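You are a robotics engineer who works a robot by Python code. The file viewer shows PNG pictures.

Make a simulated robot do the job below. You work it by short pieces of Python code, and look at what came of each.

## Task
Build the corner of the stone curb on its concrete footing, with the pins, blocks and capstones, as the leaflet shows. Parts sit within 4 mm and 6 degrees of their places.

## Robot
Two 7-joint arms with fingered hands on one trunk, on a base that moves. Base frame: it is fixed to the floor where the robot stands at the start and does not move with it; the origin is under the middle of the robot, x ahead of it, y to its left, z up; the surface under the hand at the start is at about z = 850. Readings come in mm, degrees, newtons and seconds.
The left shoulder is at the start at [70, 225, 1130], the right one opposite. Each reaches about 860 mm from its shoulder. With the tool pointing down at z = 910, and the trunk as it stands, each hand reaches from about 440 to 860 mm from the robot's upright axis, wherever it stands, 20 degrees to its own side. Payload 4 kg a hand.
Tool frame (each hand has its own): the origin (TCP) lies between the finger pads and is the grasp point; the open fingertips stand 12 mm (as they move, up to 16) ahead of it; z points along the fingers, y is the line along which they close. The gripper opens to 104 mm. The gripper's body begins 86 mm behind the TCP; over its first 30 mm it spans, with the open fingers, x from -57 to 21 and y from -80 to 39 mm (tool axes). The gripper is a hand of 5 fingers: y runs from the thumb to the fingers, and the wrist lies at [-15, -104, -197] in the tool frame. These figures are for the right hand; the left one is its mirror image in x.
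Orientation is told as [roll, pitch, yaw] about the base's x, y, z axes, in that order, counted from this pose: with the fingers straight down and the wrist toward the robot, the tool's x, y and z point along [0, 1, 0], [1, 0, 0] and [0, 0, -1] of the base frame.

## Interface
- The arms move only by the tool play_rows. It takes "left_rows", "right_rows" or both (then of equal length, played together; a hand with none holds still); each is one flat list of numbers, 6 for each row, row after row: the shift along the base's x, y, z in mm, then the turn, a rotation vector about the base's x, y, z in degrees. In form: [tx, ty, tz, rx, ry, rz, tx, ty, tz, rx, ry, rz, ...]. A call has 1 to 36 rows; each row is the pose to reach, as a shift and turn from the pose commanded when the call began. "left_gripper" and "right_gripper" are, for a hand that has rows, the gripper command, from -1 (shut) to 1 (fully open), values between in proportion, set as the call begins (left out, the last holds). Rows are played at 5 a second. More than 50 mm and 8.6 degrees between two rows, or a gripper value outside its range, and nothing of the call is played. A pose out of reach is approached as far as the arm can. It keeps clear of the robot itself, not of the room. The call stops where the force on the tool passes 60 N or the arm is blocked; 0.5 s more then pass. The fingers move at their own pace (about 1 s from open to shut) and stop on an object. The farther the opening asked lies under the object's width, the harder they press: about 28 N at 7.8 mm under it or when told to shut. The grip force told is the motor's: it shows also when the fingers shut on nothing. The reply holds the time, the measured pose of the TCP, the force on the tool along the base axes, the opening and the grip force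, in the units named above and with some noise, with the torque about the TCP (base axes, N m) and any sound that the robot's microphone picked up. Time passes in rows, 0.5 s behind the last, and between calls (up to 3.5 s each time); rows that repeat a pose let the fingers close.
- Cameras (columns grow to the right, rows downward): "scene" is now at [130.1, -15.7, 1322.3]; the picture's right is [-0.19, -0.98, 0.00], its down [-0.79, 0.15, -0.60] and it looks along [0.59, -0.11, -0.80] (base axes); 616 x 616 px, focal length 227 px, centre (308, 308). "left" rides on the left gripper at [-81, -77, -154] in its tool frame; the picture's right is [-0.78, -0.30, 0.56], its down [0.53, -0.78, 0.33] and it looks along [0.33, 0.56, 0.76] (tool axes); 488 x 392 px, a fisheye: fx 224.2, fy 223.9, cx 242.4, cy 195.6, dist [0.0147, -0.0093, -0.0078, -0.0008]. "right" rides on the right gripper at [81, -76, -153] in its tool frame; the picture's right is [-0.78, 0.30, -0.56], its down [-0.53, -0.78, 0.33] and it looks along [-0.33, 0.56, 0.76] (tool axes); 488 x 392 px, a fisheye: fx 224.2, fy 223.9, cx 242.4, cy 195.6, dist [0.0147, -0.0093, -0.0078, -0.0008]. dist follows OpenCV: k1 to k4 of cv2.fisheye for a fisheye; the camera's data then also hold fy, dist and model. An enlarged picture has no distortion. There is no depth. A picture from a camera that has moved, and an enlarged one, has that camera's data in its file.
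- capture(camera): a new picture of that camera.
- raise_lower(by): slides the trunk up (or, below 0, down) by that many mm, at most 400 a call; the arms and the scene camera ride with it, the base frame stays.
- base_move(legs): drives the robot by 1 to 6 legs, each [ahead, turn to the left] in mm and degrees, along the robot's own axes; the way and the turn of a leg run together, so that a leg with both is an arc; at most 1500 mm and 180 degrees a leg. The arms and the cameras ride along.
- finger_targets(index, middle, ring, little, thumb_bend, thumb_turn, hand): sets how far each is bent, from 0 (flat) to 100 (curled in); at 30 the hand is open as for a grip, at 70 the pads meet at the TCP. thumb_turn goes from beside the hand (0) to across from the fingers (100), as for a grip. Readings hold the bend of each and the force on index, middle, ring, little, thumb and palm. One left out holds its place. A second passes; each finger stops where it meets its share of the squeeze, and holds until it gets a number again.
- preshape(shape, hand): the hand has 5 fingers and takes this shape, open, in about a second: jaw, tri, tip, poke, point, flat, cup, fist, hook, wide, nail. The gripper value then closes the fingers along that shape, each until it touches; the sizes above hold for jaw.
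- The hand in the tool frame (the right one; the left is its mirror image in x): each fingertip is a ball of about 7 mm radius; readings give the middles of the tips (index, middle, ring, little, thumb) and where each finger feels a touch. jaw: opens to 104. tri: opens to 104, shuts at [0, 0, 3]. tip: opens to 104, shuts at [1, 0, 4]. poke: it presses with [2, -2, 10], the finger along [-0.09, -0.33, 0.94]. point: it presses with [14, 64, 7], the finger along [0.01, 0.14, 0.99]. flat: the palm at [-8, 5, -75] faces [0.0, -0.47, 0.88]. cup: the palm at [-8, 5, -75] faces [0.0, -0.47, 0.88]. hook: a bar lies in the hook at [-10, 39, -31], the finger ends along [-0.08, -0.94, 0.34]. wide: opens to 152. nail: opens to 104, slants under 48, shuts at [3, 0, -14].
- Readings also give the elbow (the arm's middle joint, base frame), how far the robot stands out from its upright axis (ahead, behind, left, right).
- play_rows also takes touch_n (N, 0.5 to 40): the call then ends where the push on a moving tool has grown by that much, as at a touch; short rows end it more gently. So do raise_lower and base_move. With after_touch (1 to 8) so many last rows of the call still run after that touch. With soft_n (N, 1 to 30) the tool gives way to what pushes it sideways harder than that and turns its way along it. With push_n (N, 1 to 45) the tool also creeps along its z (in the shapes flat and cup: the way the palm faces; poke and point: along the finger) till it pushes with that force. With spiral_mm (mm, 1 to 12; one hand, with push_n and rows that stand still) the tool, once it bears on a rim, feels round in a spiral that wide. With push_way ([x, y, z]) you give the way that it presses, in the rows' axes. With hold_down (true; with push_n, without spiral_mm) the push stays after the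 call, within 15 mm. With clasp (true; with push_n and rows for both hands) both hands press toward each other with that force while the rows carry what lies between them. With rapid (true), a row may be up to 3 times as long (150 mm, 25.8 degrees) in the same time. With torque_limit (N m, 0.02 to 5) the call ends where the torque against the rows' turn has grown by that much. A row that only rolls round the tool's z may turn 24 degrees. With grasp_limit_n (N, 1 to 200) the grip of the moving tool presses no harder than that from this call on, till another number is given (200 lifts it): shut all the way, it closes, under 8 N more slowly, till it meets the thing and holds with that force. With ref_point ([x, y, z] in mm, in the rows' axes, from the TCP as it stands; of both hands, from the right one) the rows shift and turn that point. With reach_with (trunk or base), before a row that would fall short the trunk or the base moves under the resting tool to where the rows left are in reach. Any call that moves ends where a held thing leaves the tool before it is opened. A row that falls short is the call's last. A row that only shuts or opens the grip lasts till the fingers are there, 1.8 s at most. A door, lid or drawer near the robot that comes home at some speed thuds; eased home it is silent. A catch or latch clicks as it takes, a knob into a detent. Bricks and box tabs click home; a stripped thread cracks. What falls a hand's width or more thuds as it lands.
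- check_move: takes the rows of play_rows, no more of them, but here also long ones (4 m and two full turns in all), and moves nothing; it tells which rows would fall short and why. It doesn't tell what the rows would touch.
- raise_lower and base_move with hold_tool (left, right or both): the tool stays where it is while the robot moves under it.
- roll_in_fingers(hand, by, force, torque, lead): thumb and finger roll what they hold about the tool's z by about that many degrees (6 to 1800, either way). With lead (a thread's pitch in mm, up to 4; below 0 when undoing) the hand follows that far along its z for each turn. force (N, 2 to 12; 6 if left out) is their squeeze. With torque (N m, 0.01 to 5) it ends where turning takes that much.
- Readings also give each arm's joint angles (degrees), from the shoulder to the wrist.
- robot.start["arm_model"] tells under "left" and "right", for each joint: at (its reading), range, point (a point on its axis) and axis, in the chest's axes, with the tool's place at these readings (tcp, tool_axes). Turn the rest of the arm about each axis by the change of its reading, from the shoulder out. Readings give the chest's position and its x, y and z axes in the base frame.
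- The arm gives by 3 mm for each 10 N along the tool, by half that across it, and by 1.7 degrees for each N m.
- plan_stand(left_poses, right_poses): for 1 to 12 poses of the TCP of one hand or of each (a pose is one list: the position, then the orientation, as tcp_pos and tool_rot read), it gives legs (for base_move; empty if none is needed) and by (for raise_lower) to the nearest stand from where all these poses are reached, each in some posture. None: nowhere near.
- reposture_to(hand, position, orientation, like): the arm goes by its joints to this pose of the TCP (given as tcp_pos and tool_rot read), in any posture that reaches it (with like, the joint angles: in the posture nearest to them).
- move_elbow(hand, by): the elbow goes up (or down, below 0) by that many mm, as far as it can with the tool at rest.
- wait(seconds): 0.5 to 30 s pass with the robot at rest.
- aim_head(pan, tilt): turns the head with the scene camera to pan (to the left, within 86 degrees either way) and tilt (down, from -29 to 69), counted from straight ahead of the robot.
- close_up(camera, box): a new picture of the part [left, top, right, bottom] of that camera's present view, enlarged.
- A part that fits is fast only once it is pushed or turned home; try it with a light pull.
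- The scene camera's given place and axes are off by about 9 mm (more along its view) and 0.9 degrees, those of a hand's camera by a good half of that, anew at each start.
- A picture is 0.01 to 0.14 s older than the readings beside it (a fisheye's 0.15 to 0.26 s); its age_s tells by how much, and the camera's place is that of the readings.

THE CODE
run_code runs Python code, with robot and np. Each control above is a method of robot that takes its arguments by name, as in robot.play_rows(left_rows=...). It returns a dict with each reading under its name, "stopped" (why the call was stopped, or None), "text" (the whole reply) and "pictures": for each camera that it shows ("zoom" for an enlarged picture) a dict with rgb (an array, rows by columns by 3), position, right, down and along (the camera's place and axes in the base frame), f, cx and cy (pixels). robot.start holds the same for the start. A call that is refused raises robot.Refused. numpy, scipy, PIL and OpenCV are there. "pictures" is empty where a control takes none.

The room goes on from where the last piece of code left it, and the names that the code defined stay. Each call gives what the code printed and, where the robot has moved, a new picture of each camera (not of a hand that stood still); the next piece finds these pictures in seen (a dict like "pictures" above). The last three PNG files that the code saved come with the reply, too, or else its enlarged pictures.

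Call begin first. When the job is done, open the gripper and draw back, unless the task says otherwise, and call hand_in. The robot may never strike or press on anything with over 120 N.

Request:
begin()

```text
The code runs in /workdir/runs/start0.
time: 0.0
left_tcp_pos: [559.1, 191.3, 1174.8]
left_tool_rot: [0.0, 0.1, 0.0]
left_wrist_force: [-0.1, -0.2, -0.6]
left_wrist_torque: [-0.01, 0.02, -0.02]
left_gripper_width: 103.6
left_grasp_force: 0.0
left_shape: jaw
left_bend: [30.0, 30.0, 30.0, 30.0, 30.0, 97.0]
left_finger forces: [0.1, 0.1, 0.0, 0.0, 0.0, 0.0]
left_fingertips: [[-5.8, 57.6, 3.4], [11.3, 58.7, 3.8], [27.6, 60.2, -1.0], [42.8, 56.5, -18.7], [0.2, -58.7, 2.0]]
left_joint angles: [89.8, 32.7, -42.5, 96.9, 59.4, -115.2, 44.0]
left_elbow: [354.8, 390.5, 1142.8]
right_tcp_pos: [488.4, -266.8, 1093.3]
right_tool_rot: [-0.1, 0.0, 0.1]
right_wrist_force: [0.5, 0.9, -0.4]
right_wrist_torque: [0.01, 0.01, 0.01]
right_gripper_width: 103.8
right_grasp_force: 0.0
right_shape: jaw
right_bend: [30.0, 30.0, 30.0, 30.0, 30.0, 97.0]
right_finger forces: [0.1, 0.0, 0.1, 0.0, 0.1, 0.1]
right_fingertips: [[6.1, 57.9, 3.8], [-11.0, 58.8, 4.4], [-27.8, 58.9, 0.4], [-42.4, 56.6, -19.1], [0.1, -58.5, 2.0]]
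right_joint angles: [67.9, 48.6, -26.9, 119.6, 63.0, -115.2, 44.2]
right_elbow: [285.1, -465.6, 1060.4]
trunk travel left (down, up): [-625.0, 315.0]
robot x, y, heading: [-0.5, -2.4, 0.1]
stands out: [635.0, 270.0, 473.0, 548.0]
chest position: [0.5, 0.3, 1129.8]
chest axes: [[1.0, 0.0, -0.0002], [0.0, 1.0, 0.0], [0.0002, 0.0, 1.0]]
head pan, tilt: [-11.1, 53.4]
at 0 s; pictures: scene, right, left
```

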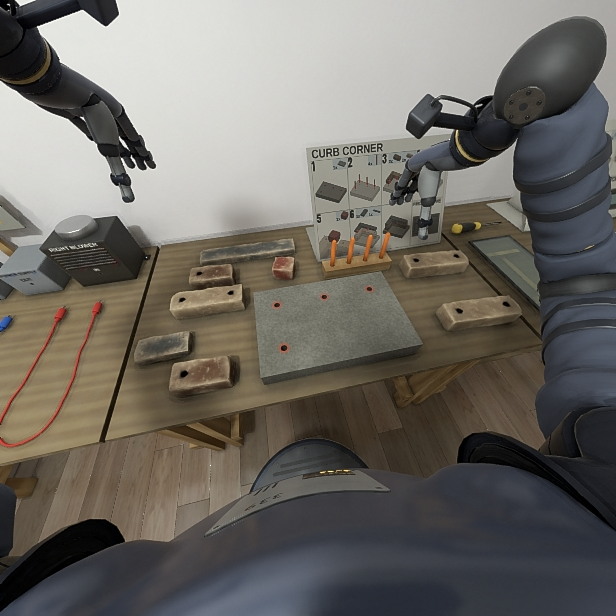

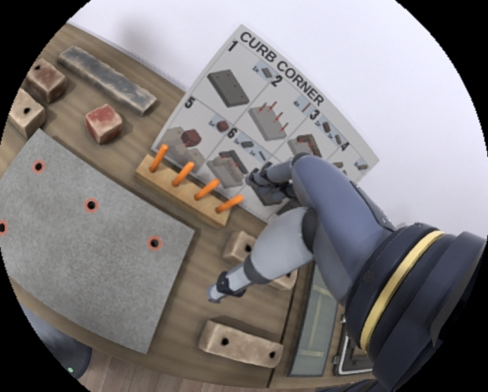

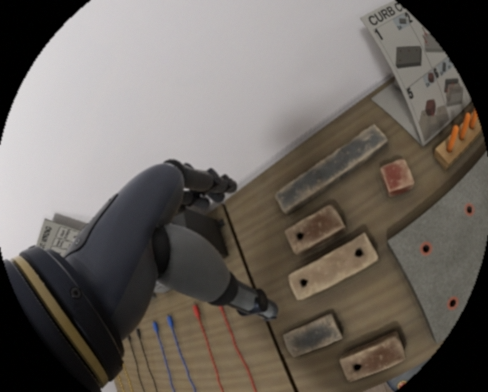

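```python
import os,json
print(os.getcwd(), os.listdir('.'))
print(robot.start.keys())
r=robot.close_up(camera='scene',box=[300,130,450,280])
print(r.keys()); 
print({k:v for k,v in r['pictures']['zoom'].items() if k!='rgb'}, r['pictures']['zoom']['rgb'].shape)
r=robot.close_up(camera='scene',box=[120,220,320,420])
r=robot.close_up(camera='right',box=[140,10,390,260])
print(robot.start['arm_model'])
```

```text
/workdir/runs/start0 ['now.json', '.link', '.new', '.mark', '.shown', 'printed.txt', 'pics']
dict_keys(['stopped', 'text', 'time', 'left_tcp_pos', 'left_tool_rot', 'left_wrist_force', 'left_wrist_torque', 'left_gripper_width', 'left_grasp_force', 'left_shape', 'left_bend', 'left_finger forces', 'left_fingertips', 'left_joint angles', 'left_elbow', 'right_tcp_pos', 'right_tool_rot', 'right_wrist_force', 'right_wrist_torque', 'right_gripper_width', 'right_grasp_force', 'right_shape', 'right_bend', 'right_finger forces', 'right_fingertips', 'right_joint angles', 'right_elbow', 'trunk travel left (down, up)', 'robot x, y, heading', 'stands out', 'chest position', 'chest axes', 'head pan, tilt', 'pictures', 'arm_model'])
dict_keys(['stopped', 'text', '4.11 times; it has an f, cx and cy of its own', 'pictures'])
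{'position': array([ 130.1,  -15.7, 1322.3]), 'right': array([-0.1922, -0.9814,  0.    ]), 'down': array([-0.7877,  0.1543, -0.5965]), 'along': array([ 0.5854, -0.1147, -0.8026]), 'f': 931.7, 'cx': 32.9, 'cy': 731.0, 'age_s': 0.029} (616, 616, 3)
{'left': {'at': [89.82, 32.73, -42.52, 96.85, 59.42, -115.17, 44.05], 'range': [[-66.0, 170.0], [-23.0, 147.0], [-147.0, 147.0], [2.0, 144.0], [-164.0, 164.0], [-115.0, 115.0], [-172.0, 172.0]], 'point': [[69.8, 155.0, 0.1], [69.8, 225.0, 0.1], [153.1, 278.6, -0.2], [354.7, 392.1, 14.0], [398.6, 339.1, 88.2], [454.3, 206.5, 242.3], [487.4, 206.5, 198.4]], 'axis': [[0.0, -1.0, 0.0], [0.0029, 0.0, 1.0], [-0.8412, -0.5407, 0.0024], [0.3966, -0.62, -0.677], [-0.2646, 0.6289, -0.7311], [-0.5549, -0.7193, -0.418], [-0.6013, -0.0004, 0.799]], 'slides': [False, False, False, False, False, False, False], 'tcp': [558.7, 191.6, 45.0], 'tool_axes': [[-0.0008, 1.0, -0.0002], [1.0, 0.0008, -0.0006], [-0.0006, -0.0002, -1.0]]}, 'right': {'at': [67.91, 48.63, -26.91, 119.6, 63.02, -115.16, 44.18], 'range': [[-66.0, 170.0], [-23.0, 147.0], [-147.0, 147.0], [2.0, 144.0], [-164.0, 164.0], [-115.0, 115.0], [-172.0, 172.0]], 'point': [[69.8, -155.0, 0.1], [69.8, -225.0, 0.1], [130.4, -299.3, -24.5], [284.9, -466.6, -67.9], [328.0, -414.2, 7.1], [383.3, -281.2, 161.0], [416.5, -281.2, 117.1]], 'axis': [[0.0, -1.0, 0.0], [-0.3758, 0.0, -0.9267], [0.6124, -0.7505, -0.2483], [-0.4501, -0.5893, 0.6709], [0.2625, 0.6308, 0.7302], [0.5564, -0.7172, 0.4196], [0.6019, -0.0002, -0.7985]], 'slides': [False, False, False, False, False, False, False], 'tcp': [487.8, -266.2, -36.2], 'tool_axes': [[0.0001, 1.0, -0.0001], [1.0, -0.0001, 0.0001], [0.0001, -0.0001, -1.0]]}}
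at 0 s; pictures: 002_zoom.png, 003_zoom.png, 004_zoom.png
```

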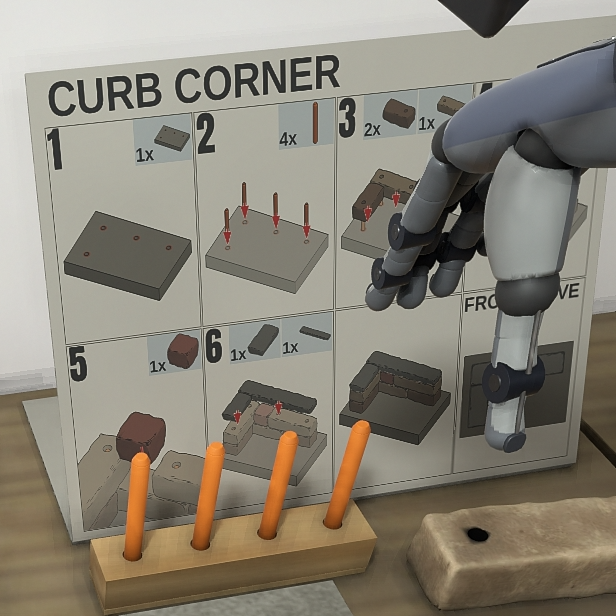

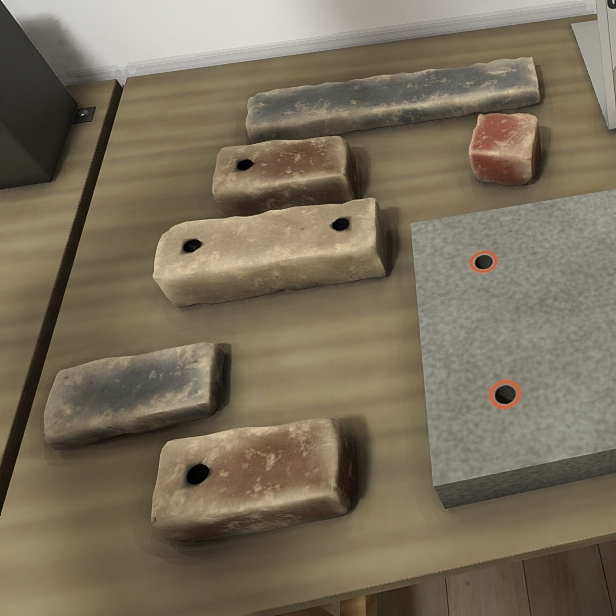

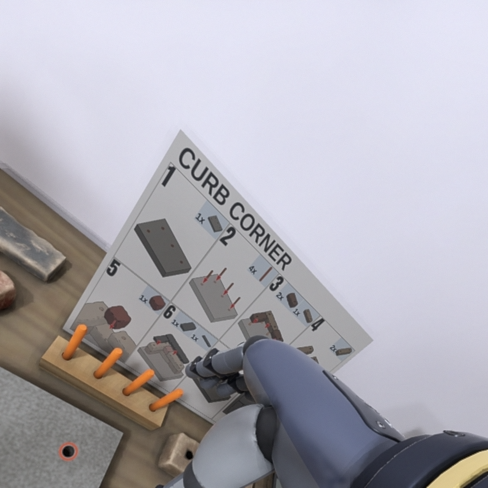

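```python
import cv2
from PIL import Image
from scipy.spatial.transform import Rotation as Rot
np.set_printoptions(precision=1,suppress=True,linewidth=150)
R0=np.array([[0,1,0],[1,0,0],[0,0,-1.]]).T
S={'last':robot.start}
def Rof(rpy): return Rot.from_euler('xyz',rpy,degrees=True).as_matrix()@R0
def rpyof(R): return Rot.from_matrix(R@R0.T).as_euler('xyz',degrees=True)
CMD={h:[np.array(robot.start[h+'_tcp_pos']),Rof(robot.start[h+'_tool_rot'])] for h in('left','right')}
def upd(r):
    S['last']={**S['last'],**r}; return r
def brief(r,h):
    print(h,'t',r.get('time'),'stop',r.get('stopped'),'pos',r.get(h+'_tcp_pos'),'rot',r.get(h+'_tool_rot'),'F',r.get(h+'_wrist_force'),'T',r.get(h+'_wrist_torque'),'w',r.get(h+'_gripper_width'),'g',r.get(h+'_grasp_force'))
r=upd(robot.play_rows(right_rows=[0,-20,25,0,0,0, 0,-50,50,0,0,0, 0,-85,75,0,0,0, 0,-120,80,0,0,0]))
print(r['text'])
r=robot.close_up(camera='scene',box=[300,130,450,280])
```

```text
time: 1.4
left_tcp_pos: [560.0, 192.5, 1174.9]
left_tool_rot: [0.0, 0.1, 0.1]
left_wrist_force: [0.3, 1.0, -0.9]
left_wrist_torque: [0.02, -0.02, -0.01]
left_gripper_width: 103.6
left_grasp_force: 0.0
left_shape: jaw
left_bend: [30.0, 30.0, 30.0, 30.0, 30.0, 97.0]
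left_finger forces: [0.0, 0.0, 0.0, 0.0, 0.1, 0.0]
left_fingertips: [[-5.8, 57.6, 3.4], [11.3, 58.7, 3.8], [27.6, 60.2, -1.0], [42.8, 56.5, -18.7], [0.2, -58.7, 2.0]]
left_joint angles: [86.3, 32.7, -40.8, 99.0, 57.4, -115.3, 44.0]
left_elbow: [354.8, 390.5, 1142.8]
right_tcp_pos: [487.5, -386.2, 1174.2]
right_tool_rot: [-0.1, 0.0, 0.1]
right_wrist_force: [-0.4, -0.3, -0.1]
right_wrist_torque: [0.01, 0.01, -0.01]
right_gripper_width: 103.8
right_grasp_force: 0.0
right_shape: jaw
right_bend: [30.0, 30.0, 30.0, 30.0, 30.0, 97.0]
right_finger forces: [0.1, 0.0, 0.0, 0.1, 0.0, 0.0]
right_fingertips: [[6.1, 57.9, 3.8], [-11.0, 58.8, 4.4], [-27.8, 58.9, 0.4], [-42.4, 56.6, -19.1], [0.1, -58.5, 2.0]]
right_joint angles: [82.9, 67.5, -36.4, 104.7, 77.6, -104.9, 28.1]
right_elbow: [209.4, -524.5, 1146.4]
right joints allow a turn about the tool's z of: [110.0, -100.0]
trunk travel left (down, up): [-625.0, 315.0]
robot x, y, heading: [-0.5, -2.4, 0.1]
stands out: [635.0, 270.0, 473.0, 600.0]
chest position: [-0.9, 1.0, 1146.6]
chest axes: [[1.0, 0.0, -0.0002], [0.0, 1.0, -0.0006], [0.0002, 0.0006, 1.0]]
head pan, tilt: [-11.1, 53.4]
at 1 s; pictures: scene, right, 006_zoom.png
```

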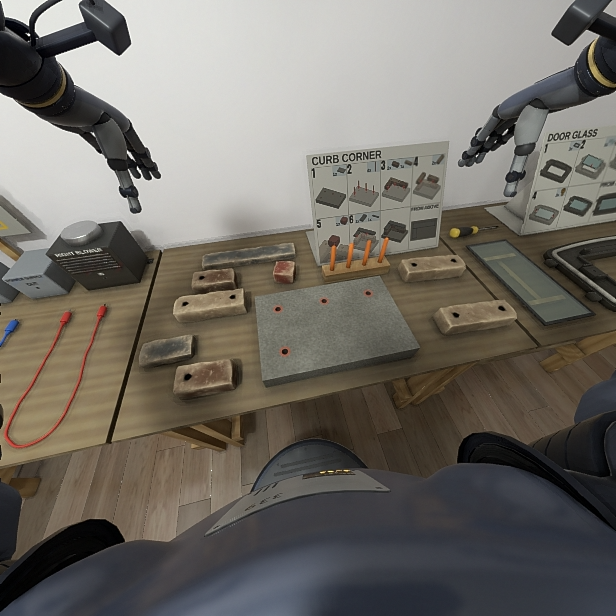

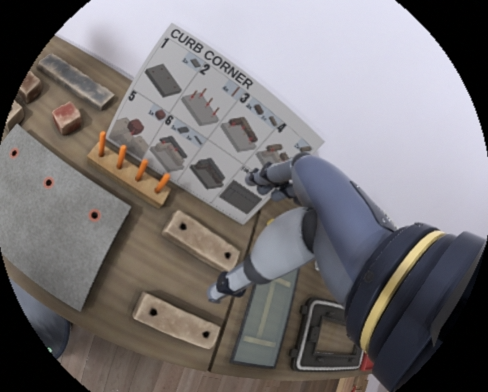

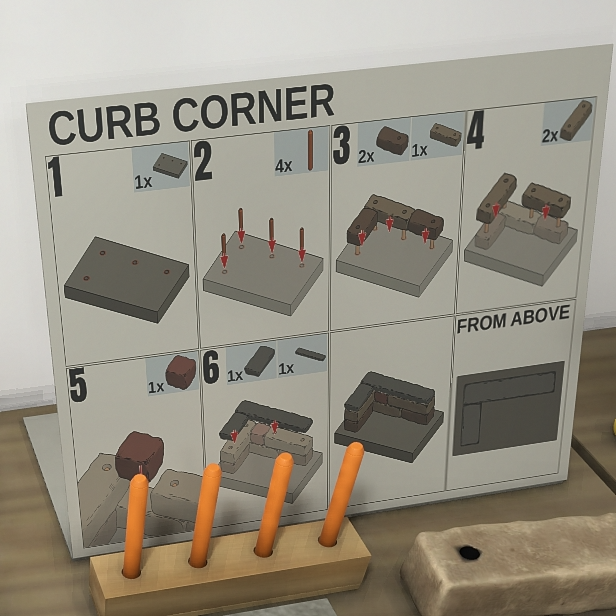

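```python
def zoom(cam,box):
    return robot.close_up(camera=cam,box=[int(b) for b in box])['pictures']['zoom']
def save(img,name,s=1):
    im=Image.fromarray(np.ascontiguousarray(img).astype(np.uint8))
    if s!=1: im=im.resize((int(im.width*s),int(im.height*s)),Image.LANCZOS)
    im.save(name)
z=zoom('scene',[375,145,450,220]); save(z['rgb'],'a.png',1.7)
z=zoom('scene',[375,190,450,265]); save(z['rgb'],'b.png',1.7)
z=zoom('scene',[312,195,387,270]); save(z['rgb'],'c.png',1.7)
```

```text
at 1 s; pictures: a.png, b.png, c.png
```

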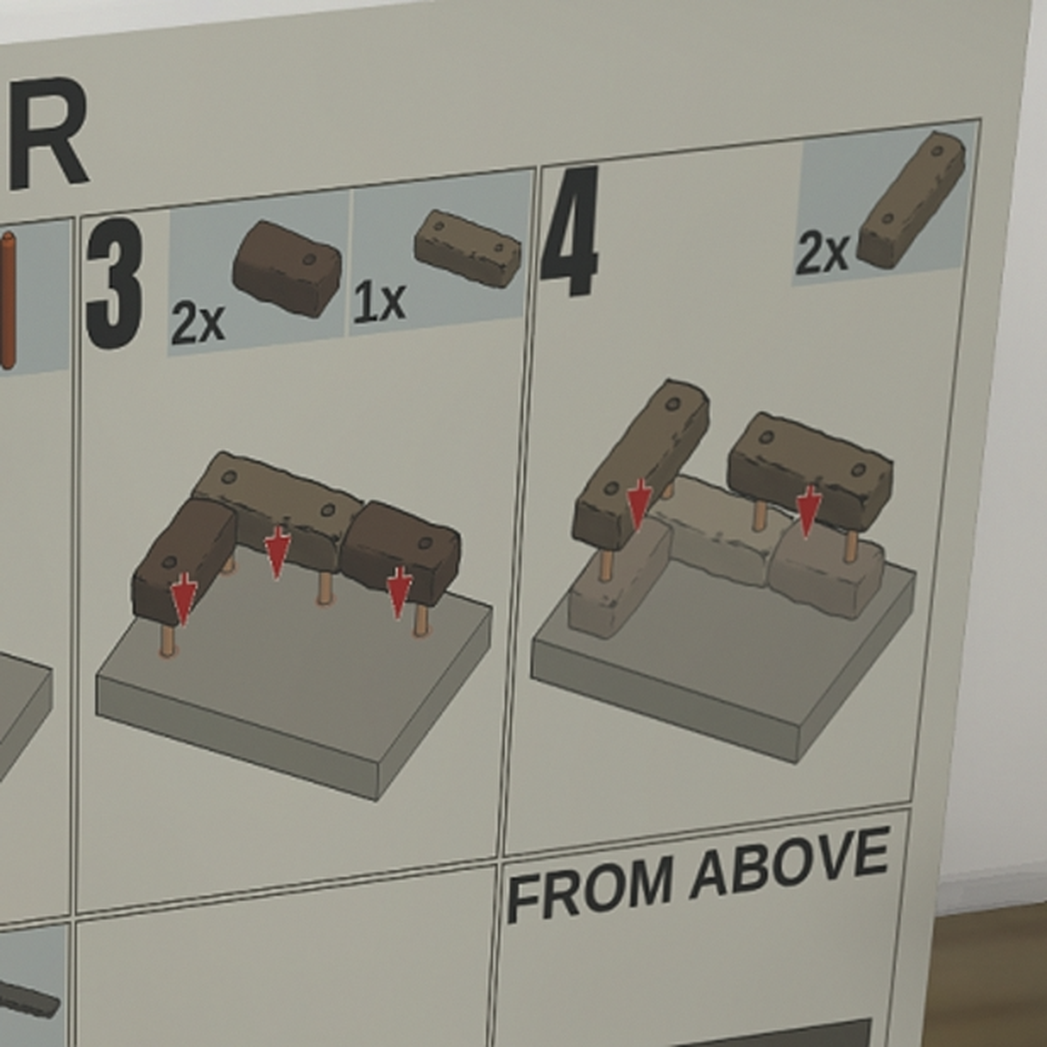

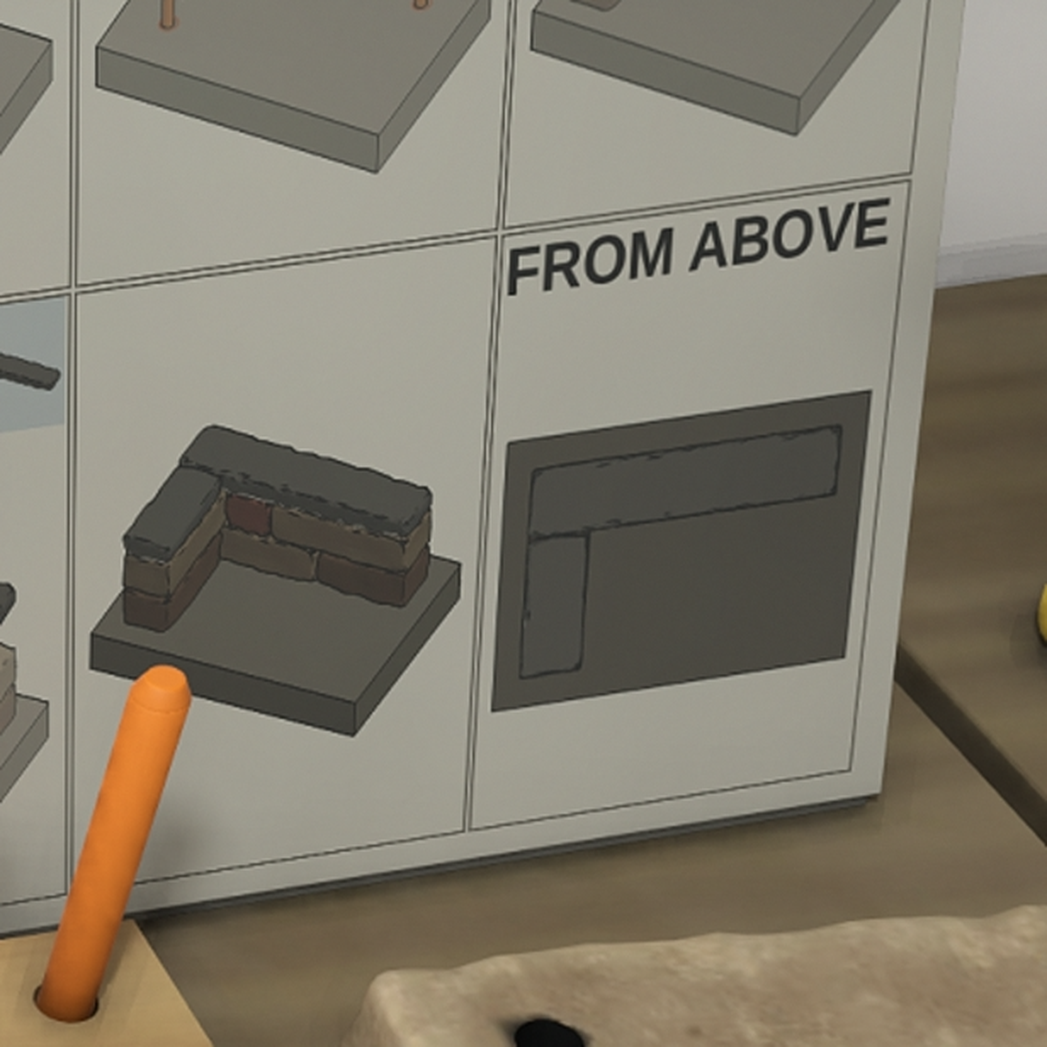

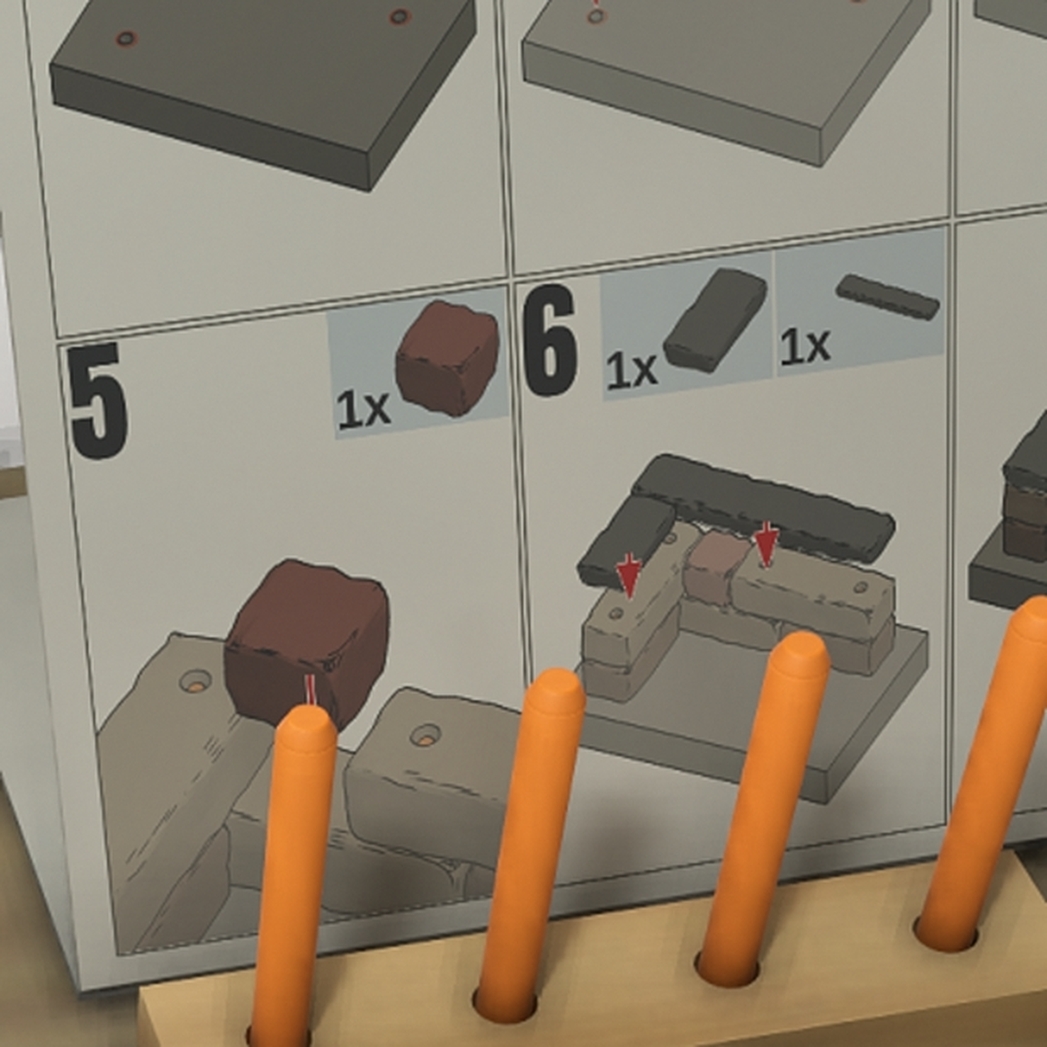

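```python
def ray(p,u,v):
    if 'dist' in p and p.get('dist') is not None:
        K=np.array([[p['f'],0,p['cx']],[0,p.get('fy',p['f']),p['cy']],[0,0,1.]])
        x,y=cv2.fisheye.undistortPoints(np.array([[[u,v]]],float),K,np.array(p['dist'],float)).ravel()
    else: x,y=(u-p['cx'])/p['f'],(v-p['cy'])/p['f']
    d=np.array(p['right'])*x+np.array(p['down'])*y+np.array(p['along']); return np.array(p['position'],float),d/np.linalg.norm(d)
def hit(p,u,v,z):
    o,d=ray(p,u,v); return o+d*(z-o[2])/d[2]
def tri(rs):
    A=np.zeros((3,3));b=np.zeros(3)
    for o,d in rs:
        M=np.eye(3)-np.outer(d,d);A+=M;b+=M@o
    x=np.linalg.solve(A,b); return x,[np.linalg.norm(np.cross(x-o,d)) for o,d in rs]
print({k:v for k,v in seen['right'].items() if k!='rgb'})
zA=zoom('scene',[240,220,440,420])
zB=zoom('scene',[380,220,540,380])
zC=zoom('right',[0,100,240,340])
print({k:v for k,v in zC.items() if k!='rgb'})
```

```text
{'position': array([ 411.1, -303.8, 1327. ]), 'right': array([ 0.3, -0.8,  0.6]), 'down': array([-0.8, -0.5, -0.3]), 'along': array([ 0.6, -0.3, -0.8]), 'f': 224.2, 'cx': 242.4, 'cy': 195.6, 'fy': 223.9, 'dist': array([ 0., -0., -0., -0.]), 'model': 'fisheye', 'age_s': 0.166}
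{'position': array([ 411.1, -303.8, 1327. ]), 'right': array([ 0.3, -0.8,  0.6]), 'down': array([-0.8, -0.5, -0.3]), 'along': array([ 0.6, -0.3, -0.8]), 'f': 113.8, 'cx': 243.8, 'cy': 243.8, 'age_s': 0.166}
at 1 s; pictures: 011_zoom.png, 012_zoom.png, 013_zoom.png
```

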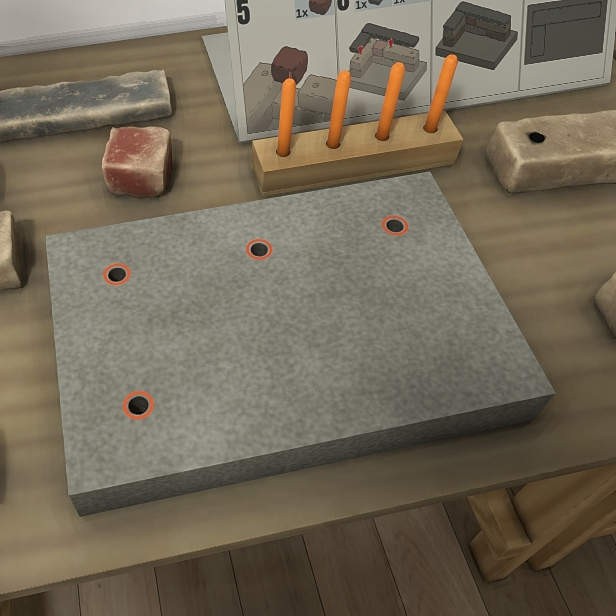

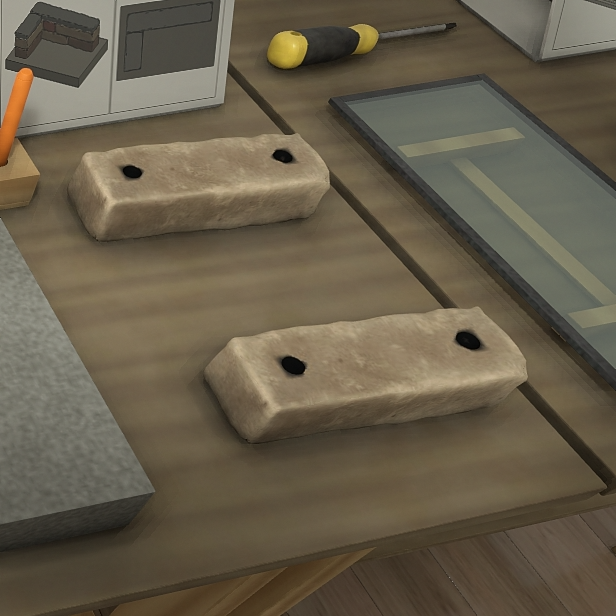

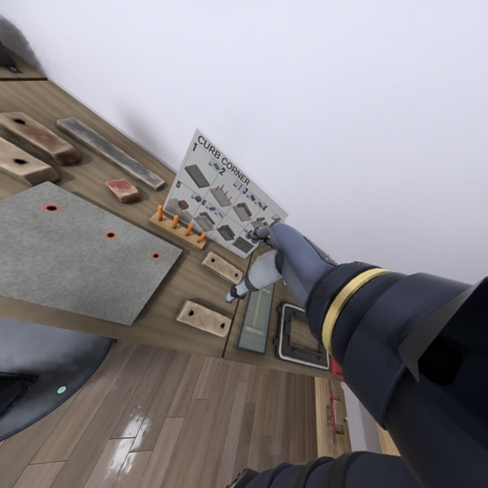

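```python
P0=robot.start['pictures']
H={'corner':((117,274),(38.5,166.5),(426,248)),'mid':((259,249.5),(91,205),(469.5,209.5)),'right':((395,225.5),(154.5,243),None),'front':((138.5,405),(2,228),(453,303))}
for k,(a,b,c) in H.items():
    rs=[ray(zA,*a),ray(P0['right'],*b)]+([ray(P0['left'],*c)] if c else [])
    print(k,*tri(rs), hit(zA,*a,880))
for p in [(47,236),(431,172),(554,394),(69,495)]: print('foot',hit(zA,*p,880))
print('bottom',hit(zA,80,516,850),hit(zA,546,417,850))
for a,b in [((289,81),(164,147)),((345,73),(190,165)),((398,65),(215,183)),((451,57),(240,200))]:
    print('pin',*tri([ray(zA,*a),ray(P0['right'],*b)]))
for a,b in [((284,154),(153,170)),((333,146),(175,185)),((383,137),(198,197)),((431,130),(219,210))]:
    print('pinbase',*tri([ray(zA,*a),ray(P0['right'],*b)]))
for p in [(132,172),(283,156),(293,365),(468,340)]: print('hole',hit(zB,*p,885))
print('leaflet',hit(zA,240,141,850),hit(zA,604,84,850))
z=zoom('right',[60,100,200,240]); print({k:v for k,v in z.items() if k!='rgb'})
```

```text
corner [482.7   2.1 884.5] [np.float64(11.427908875038526), np.float64(11.690475466569637), np.float64(3.0989705195765653)] [476.4  -6.3 880. ]
mid [ 484.5 -117.6  887.1] [np.float64(11.656829774363775), np.float64(12.811422231130939), np.float64(1.43072569970366)] [ 479.  -125.9  880. ]
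right [ 493.1 -239.3  875.9] [np.float64(12.483629749066008), np.float64(12.48362974906593)] [ 482.1 -247.   880. ]
front [361.3  -0.7 886.1] [np.float64(9.74148385480993), np.float64(12.313699821599693), np.float64(5.36211153763224)] [357.2  -8.  880. ]
foot [527.8  47.6 880. ]
foot [ 536.8 -301.6  880. ]
foot [ 308.1 -304.4  880. ]
foot [301.6  45.7 880. ]
bottom [296.7  43.3 850. ] [ 303.2 -308.2  850. ]
pin [ 598.7 -167.7  964.2] [np.float64(11.089961049509057), np.float64(11.089961049509071)]
pin [ 599.  -216.2  964.2] [np.float64(11.450088281705414), np.float64(11.450088281705698)]
pin [ 601.1 -264.8  961.5] [np.float64(10.810478211134905), np.float64(10.810478211134926)]
pin [ 608.3 -318.7  954.4] [np.float64(9.94655291503463), np.float64(9.946552915034696)]
pinbase [ 605.3 -170.7  873.4] [np.float64(13.205645079933731), np.float64(13.205645079933886)]
pinbase [ 607.6 -220.6  870.5] [np.float64(12.417940613339614), np.float64(12.417940613339633)]
pinbase [ 615.4 -273.2  865.6] [np.float64(13.99864496100131), np.float64(13.998644961001242)]
pinbase [ 622.2 -327.6  857.3] [np.float64(14.069078140887537), np.float64(14.069078140887582)]
hole [ 556.  -413.6  885. ]
hole [ 550.4 -535.8  885. ]
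hole [ 371.6 -430.9  885. ]
hole [ 367.8 -553.6  885. ]
leaflet [ 641.7 -147.1  850. ] [ 653.4 -555.8  850. ]
{'position': array([ 411.1, -303.8, 1327. ]), 'right': array([ 0.3, -0.8,  0.6]), 'down': array([-0.8, -0.5, -0.3]), 'along': array([ 0.6, -0.3, -0.8]), 'f': 505.1, 'cx': 584.8, 'cy': 331.3, 'age_s': 0.166}
at 1 s; pictures: 014_zoom.png
```

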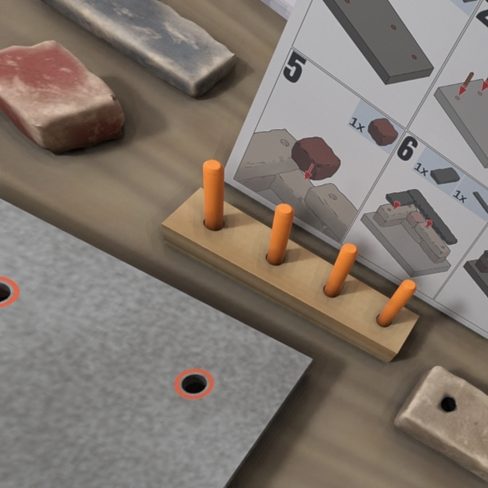

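```python
np.set_printoptions(precision=2,suppress=True,linewidth=150)
for i in range(4):
    r=robot.capture(camera='right'); p=r['pictures']['right']; print(p['position'],[float(x) for x in p['right']],r.keys())
for i in range(4):
    r=robot.wait(seconds=0.5); brief(r,'right'); print(r['robot x, y, heading'],r['chest position'])
print(robot.plan_stand(right_poses=[[595,-170,950,0,0,0],[595,-320,950,0,0,0],[360,0,950,0,0,0],[480,0,950,0,0,0],[480,-240,950,0,0,0],[370,-490,870,0,0,0],[555,-475,870,0,0,0],[420,0,940,0,0,90]],left_poses=[[480,-60,900,0,0,0],[340,180,870,0,0,0],[660,100,865,0,0,0],[480,-120,975,0,0,0],[390,0,900,0,0,-90],[480,-210,900,0,0,0]])['text'])
```

```text
[ 411.1 -303.8 1327. ] [0.2969, -0.7756, 0.5569] dict_keys(['stopped', 'text', 'taken', 'pictures'])
[ 411.1 -303.8 1327. ] [0.2969, -0.7756, 0.5569] dict_keys(['stopped', 'text', 'taken', 'pictures'])
[ 411.1 -303.8 1327. ] [0.2969, -0.7756, 0.5569] dict_keys(['stopped', 'text', 'taken', 'pictures'])
[ 411.1 -303.8 1327. ] [0.2969, -0.7756, 0.5569] dict_keys(['stopped', 'text', 'taken', 'pictures'])
right t 2.0 stop None pos [486.8, -386.9, 1174.2] rot [-0.1, 0.0, 0.1] F [-0.6, 0.1, 0.0] T [0.01, 0.03, -0.02] w 103.8 g 0.1
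[-0.5, -2.4, 0.1] [-0.9, 0.5, 1146.6]
right t 2.5 stop None pos [486.8, -387.1, 1174.1] rot [-0.1, 0.0, 0.1] F [0.7, -0.8, -1.0] T [0.0, -0.03, -0.02] w 103.8 g 0.1
[-0.5, -2.4, 0.1] [-0.0, -0.1, 1147.1]
right t 3.0 stop None pos [486.8, -387.1, 1174.0] rot [-0.1, 0.0, 0.1] F [1.2, 0.3, -0.3] T [-0.04, 0.02, 0.01] w 103.8 g 0.0
[-0.5, -2.4, 0.1] [-0.0, -0.2, 1147.1]
right t 3.5 stop None pos [486.8, -387.1, 1174.1] rot [-0.1, 0.0, 0.1] F [0.2, 0.3, -0.1] T [-0.02, 0.0, 0.02] w 103.8 g 0.0
[-0.5, -2.4, 0.1] [-0.0, -0.2, 1147.1]
legs: [[0.0, -90.0], [75.0, 0.0], [0.0, 90.0]]
by: 100.0
at 3 s; pictures: scene
```

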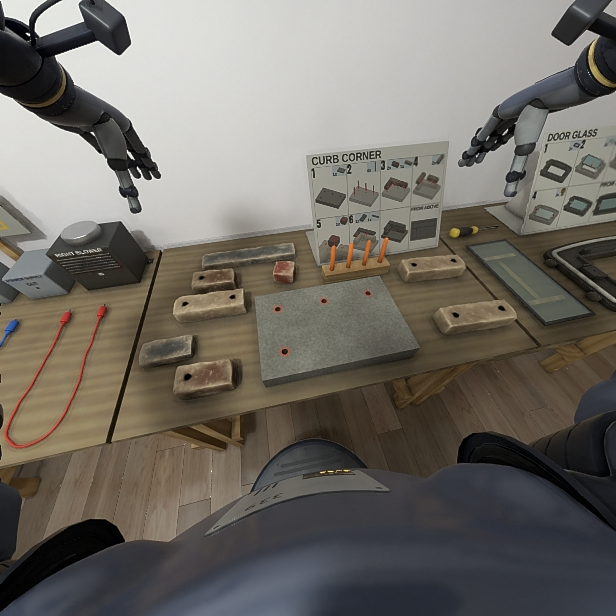

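```python
r=upd(robot.aim_head(pan=86,tilt=50)); a=robot.capture(camera='scene')['pictures']['scene']['rgb']
r=upd(robot.aim_head(pan=-86,tilt=50)); b=robot.capture(camera='scene')['pictures']['scene']['rgb']
save(np.hstack([a,b]),'a.png')
r=upd(robot.aim_head(pan=0,tilt=50))
```

```text
at 11 s; pictures: scene, a.png
```

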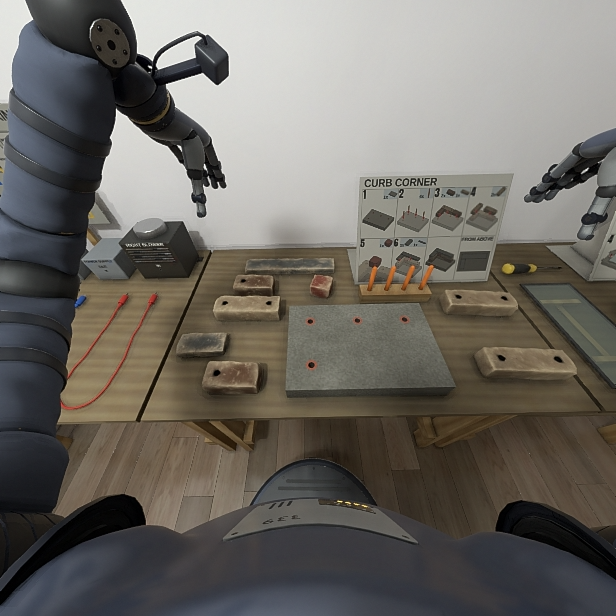

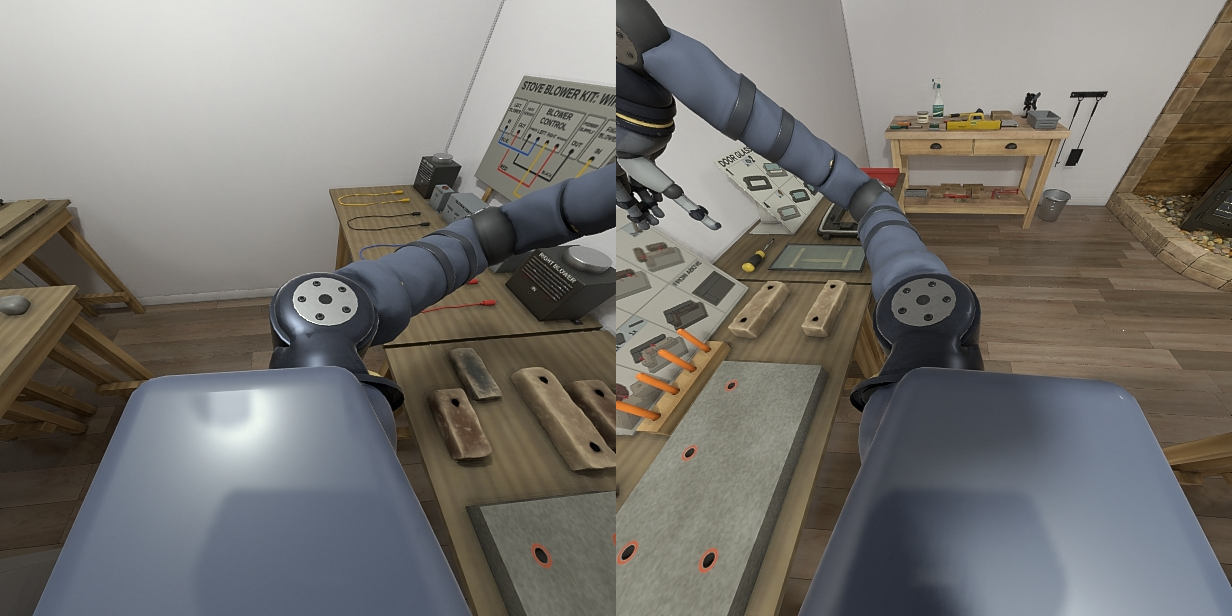

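```python
r=upd(robot.raise_lower(by=70)); print(r['stopped'])
r=upd(robot.base_move(legs=[[-30,0],[0,40],[-125,0],[0,-40],[25,0]]))
print(r['text'])
```

```text
None
time: 18.5
left_tcp_pos: [460.7, 113.1, 1245.4]
left_tool_rot: [0.0, 0.2, 0.1]
left_wrist_force: [0.4, 0.0, 0.5]
left_wrist_torque: [0.05, 0.0, -0.01]
left_gripper_width: 103.6
left_grasp_force: 0.0
left_shape: jaw
left_bend: [30.0, 30.0, 30.0, 30.0, 30.0, 97.0]
left_finger forces: [0.0, 0.0, 0.0, 0.0, 0.0, 0.0]
left_fingertips: [[-5.8, 57.6, 3.4], [11.3, 58.7, 3.8], [27.6, 60.2, -1.0], [42.8, 56.5, -18.7], [0.2, -58.7, 2.0]]
left_joint angles: [86.8, 32.6, -41.1, 98.7, 57.7, -115.3, 44.0]
left_elbow: [253.9, 312.0, 1213.5]
right_tcp_pos: [389.2, -466.4, 1244.2]
right_tool_rot: [-0.1, 0.1, 0.2]
right_wrist_force: [0.0, -0.6, 1.0]
right_wrist_torque: [0.0, 0.01, -0.01]
right_gripper_width: 103.8
right_grasp_force: 0.1
right_shape: jaw
right_bend: [30.0, 30.0, 30.0, 30.0, 30.0, 97.0]
right_finger forces: [0.0, 0.0, 0.1, 0.0, 0.1, 0.0]
right_fingertips: [[6.1, 57.9, 3.8], [-11.0, 58.8, 4.4], [-27.8, 58.9, 0.4], [-42.4, 56.6, -19.1], [0.1, -58.5, 2.0]]
right_joint angles: [83.7, 67.4, -37.3, 104.3, 77.7, -104.8, 28.0]
right_elbow: [114.4, -604.8, 1216.5]
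trunk travel left (down, up): [-710.0, 230.0]
robot x, y, heading: [-98.3, -80.2, -0.1]
stands out: [636.0, 270.0, 472.0, 601.0]
chest position: [-98.0, -80.9, 1215.3]
chest axes: [[1.0, 0.0022, -0.0004], [-0.0022, 1.0, 0.0002], [0.0004, -0.0002, 1.0]]
head pan, tilt: [-0.1, 50.0]
at 19 s; pictures: scene, right, left
```

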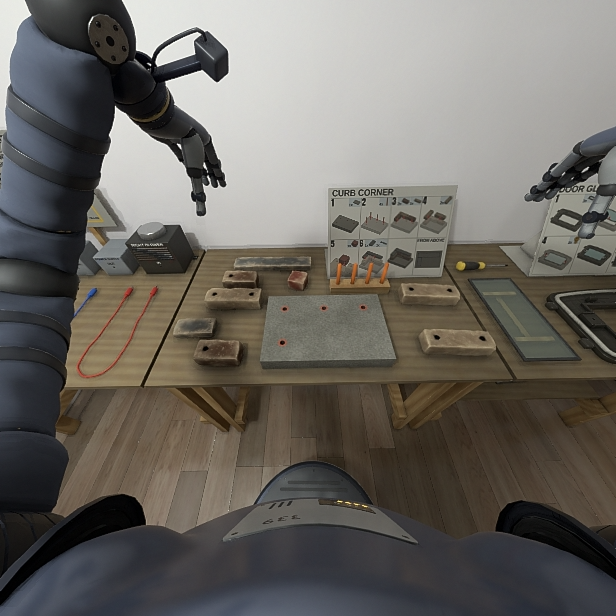

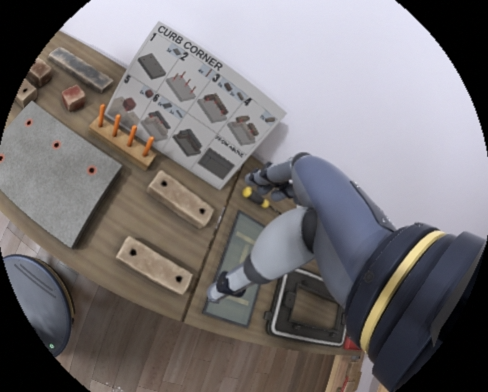

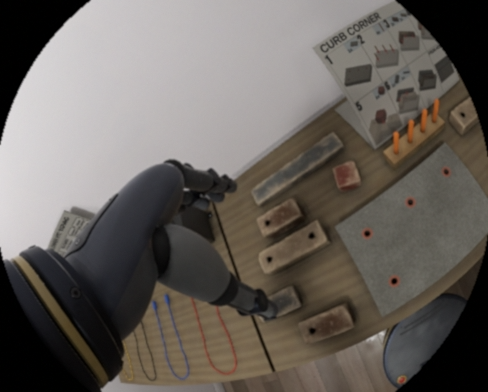

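```python
def read():
    return upd(robot.wait(seconds=0.5))
def meas(h):
    r=S['last']; return np.array(r[h+'_tcp_pos'],float),Rof(r[h+'_tool_rot'])
def resync():
    for h in('left','right'): CMD[h]=list(meas(h))
resync()
def mkrows(h,wps,step,astep):
    p0,Ra=CMD[h]; rows=[]; p,R=p0,Ra
    for (q,Q) in wps:
        dv=Rot.from_matrix(Q@R.T).as_rotvec()
        n=max(1,int(np.ceil(np.linalg.norm(q-p)/step-1e-6)),int(np.ceil(np.degrees(np.linalg.norm(dv))/astep-1e-6)))
        for i in range(1,n+1):
            pi=p+(q-p)*i/n; Ri=Rot.from_rotvec(dv*i/n).as_matrix()@R
            rows.append((pi,Ri))
        p,R=q,Q
    return rows
def flat(h,rows):
    p0,Ra=CMD[h]
    return [float(x) for (p,R) in rows for x in list(p-p0)+list(Rot.from_matrix(R@Ra.T).as_rotvec(degrees=True))]
def toR(h,rpy):
    if rpy is None: return CMD[h][1]
    rpy=np.array(rpy,float)
    return rpy if rpy.shape==(3,3) else Rof(rpy)
def go(h,pos=None,rpy=None,step=30,astep=6,grip=None,hold=0,quiet=False,wps=None,**kw):
    if wps is None: wps=[(pos,rpy)]
    wps=[(CMD[h][0] if p is None else np.array(p,float),toR(h,o)) for p,o in wps]
    rows=mkrows(h,wps,step,astep); rows+= [rows[-1]]*hold
    while rows:
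        ch,rows=rows[:36],rows[36:]
        a={h+'_rows':flat(h,ch),**kw}
        if grip is not None: a[h+'_gripper']=float(grip)
        r=upd(robot.play_rows(**a))
        mp,mR=meas(h)
        err=np.linalg.norm(mp-ch[-1][0]); ae=np.degrees(Rot.from_matrix(mR@ch[-1][1].T).magnitude())
        if r['stopped'] or err>6 or ae>4 or 'push_n' in kw or 'soft_n' in kw:
            CMD[h]=[mp,mR]
            if not quiet or not r['stopped']: print('  resync err %.1f %.1f'%(err,ae))
            break
        CMD[h]=[ch[-1][0],ch[-1][1]]
    if not quiet: brief(r,h)
    for l in r['text'].split('\n'):
        if any(w in l.lower() for w in('sound','heard','short','click','thud','left the','slip')): print('  !',l)
    return r
def chk(h,wps):
    wps=[(np.array(p,float),toR(h,o)) for p,o in wps]
    r=robot.check_move(**{h+'_rows':flat(h,wps)}); print(r['text']); return r
def proj(p,X):
    X=np.atleast_2d(X)-np.array(p['position']); M=np.array([p['right'],p['down'],p['along']]); c=X@M.T
    if p.get('dist') is not None:
        rr=np.hypot(c[:,0],c[:,1]); th=np.arctan2(rr,c[:,2]); k=p['dist']
        td=th*(1+k[0]*th**2+k[1]*th**4+k[2]*th**6+k[3]*th**8)
        return np.stack([p['cx']+p['f']*td*c[:,0]/rr,p['cy']+p['fy']*td*c[:,1]/rr],1)
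    return np.stack([p['cx']+p['f']*c[:,0]/c[:,2],p['cy']+p['f']*c[:,1]/c[:,2]],1)
def cap(c): return robot.capture(camera=c)['pictures'][c]
def zat(c,X,half,p=None):
    p=p or cap(c); u,v=proj(p,X)[0]; Hh,W=p['rgb'].shape[:2]
    l=int(np.clip(u-half,0,W-2*half)); t=int(np.clip(v-half,0,Hh-2*half))
    return zoom(c,[l,t,l+2*half,t+2*half])
HOLES=np.array([[482,0,885],[484,-120,885],[486,-240,885],[362,-2,885.]])
go('left',[380,230,1150],[0,0,0])
go('right',[400,-200,1020],[0,0,0])
p=cap('right'); zs=[zat('right',X,30,p) for X in HOLES]
save(np.vstack([np.hstack([zs[0]['rgb'],zs[1]['rgb']]),np.hstack([zs[2]['rgb'],zs[3]['rgb']])]),'a.png')
for z in zs: print(z['f'],z['cx'],z['cy'],z['along'])
```

```text
left t 20.2 stop None pos [376.8, 227.6, 1149.5] rot [0.0, 0.1, 0.0] F [0.6, -0.3, -0.2] T [-0.02, -0.04, 0.02] w 103.6 g 0.0
right t 23.1 stop None pos [399.9, -200.2, 1018.4] rot [-0.1, 0.0, 0.2] F [0.1, -0.2, -0.6] T [0.02, -0.01, -0.03] w 103.8 g 0.1
968.8 1027.2 606.8 [ 0.56 -0.33 -0.76]
1559.9 822.3 402.4 [ 0.56 -0.33 -0.76]
1773.7 336.8 68.8 [ 0.56 -0.33 -0.76]
690.2 1111.6 236.9 [ 0.56 -0.33 -0.76]
at 23 s; pictures: scene, right, left, a.png
```

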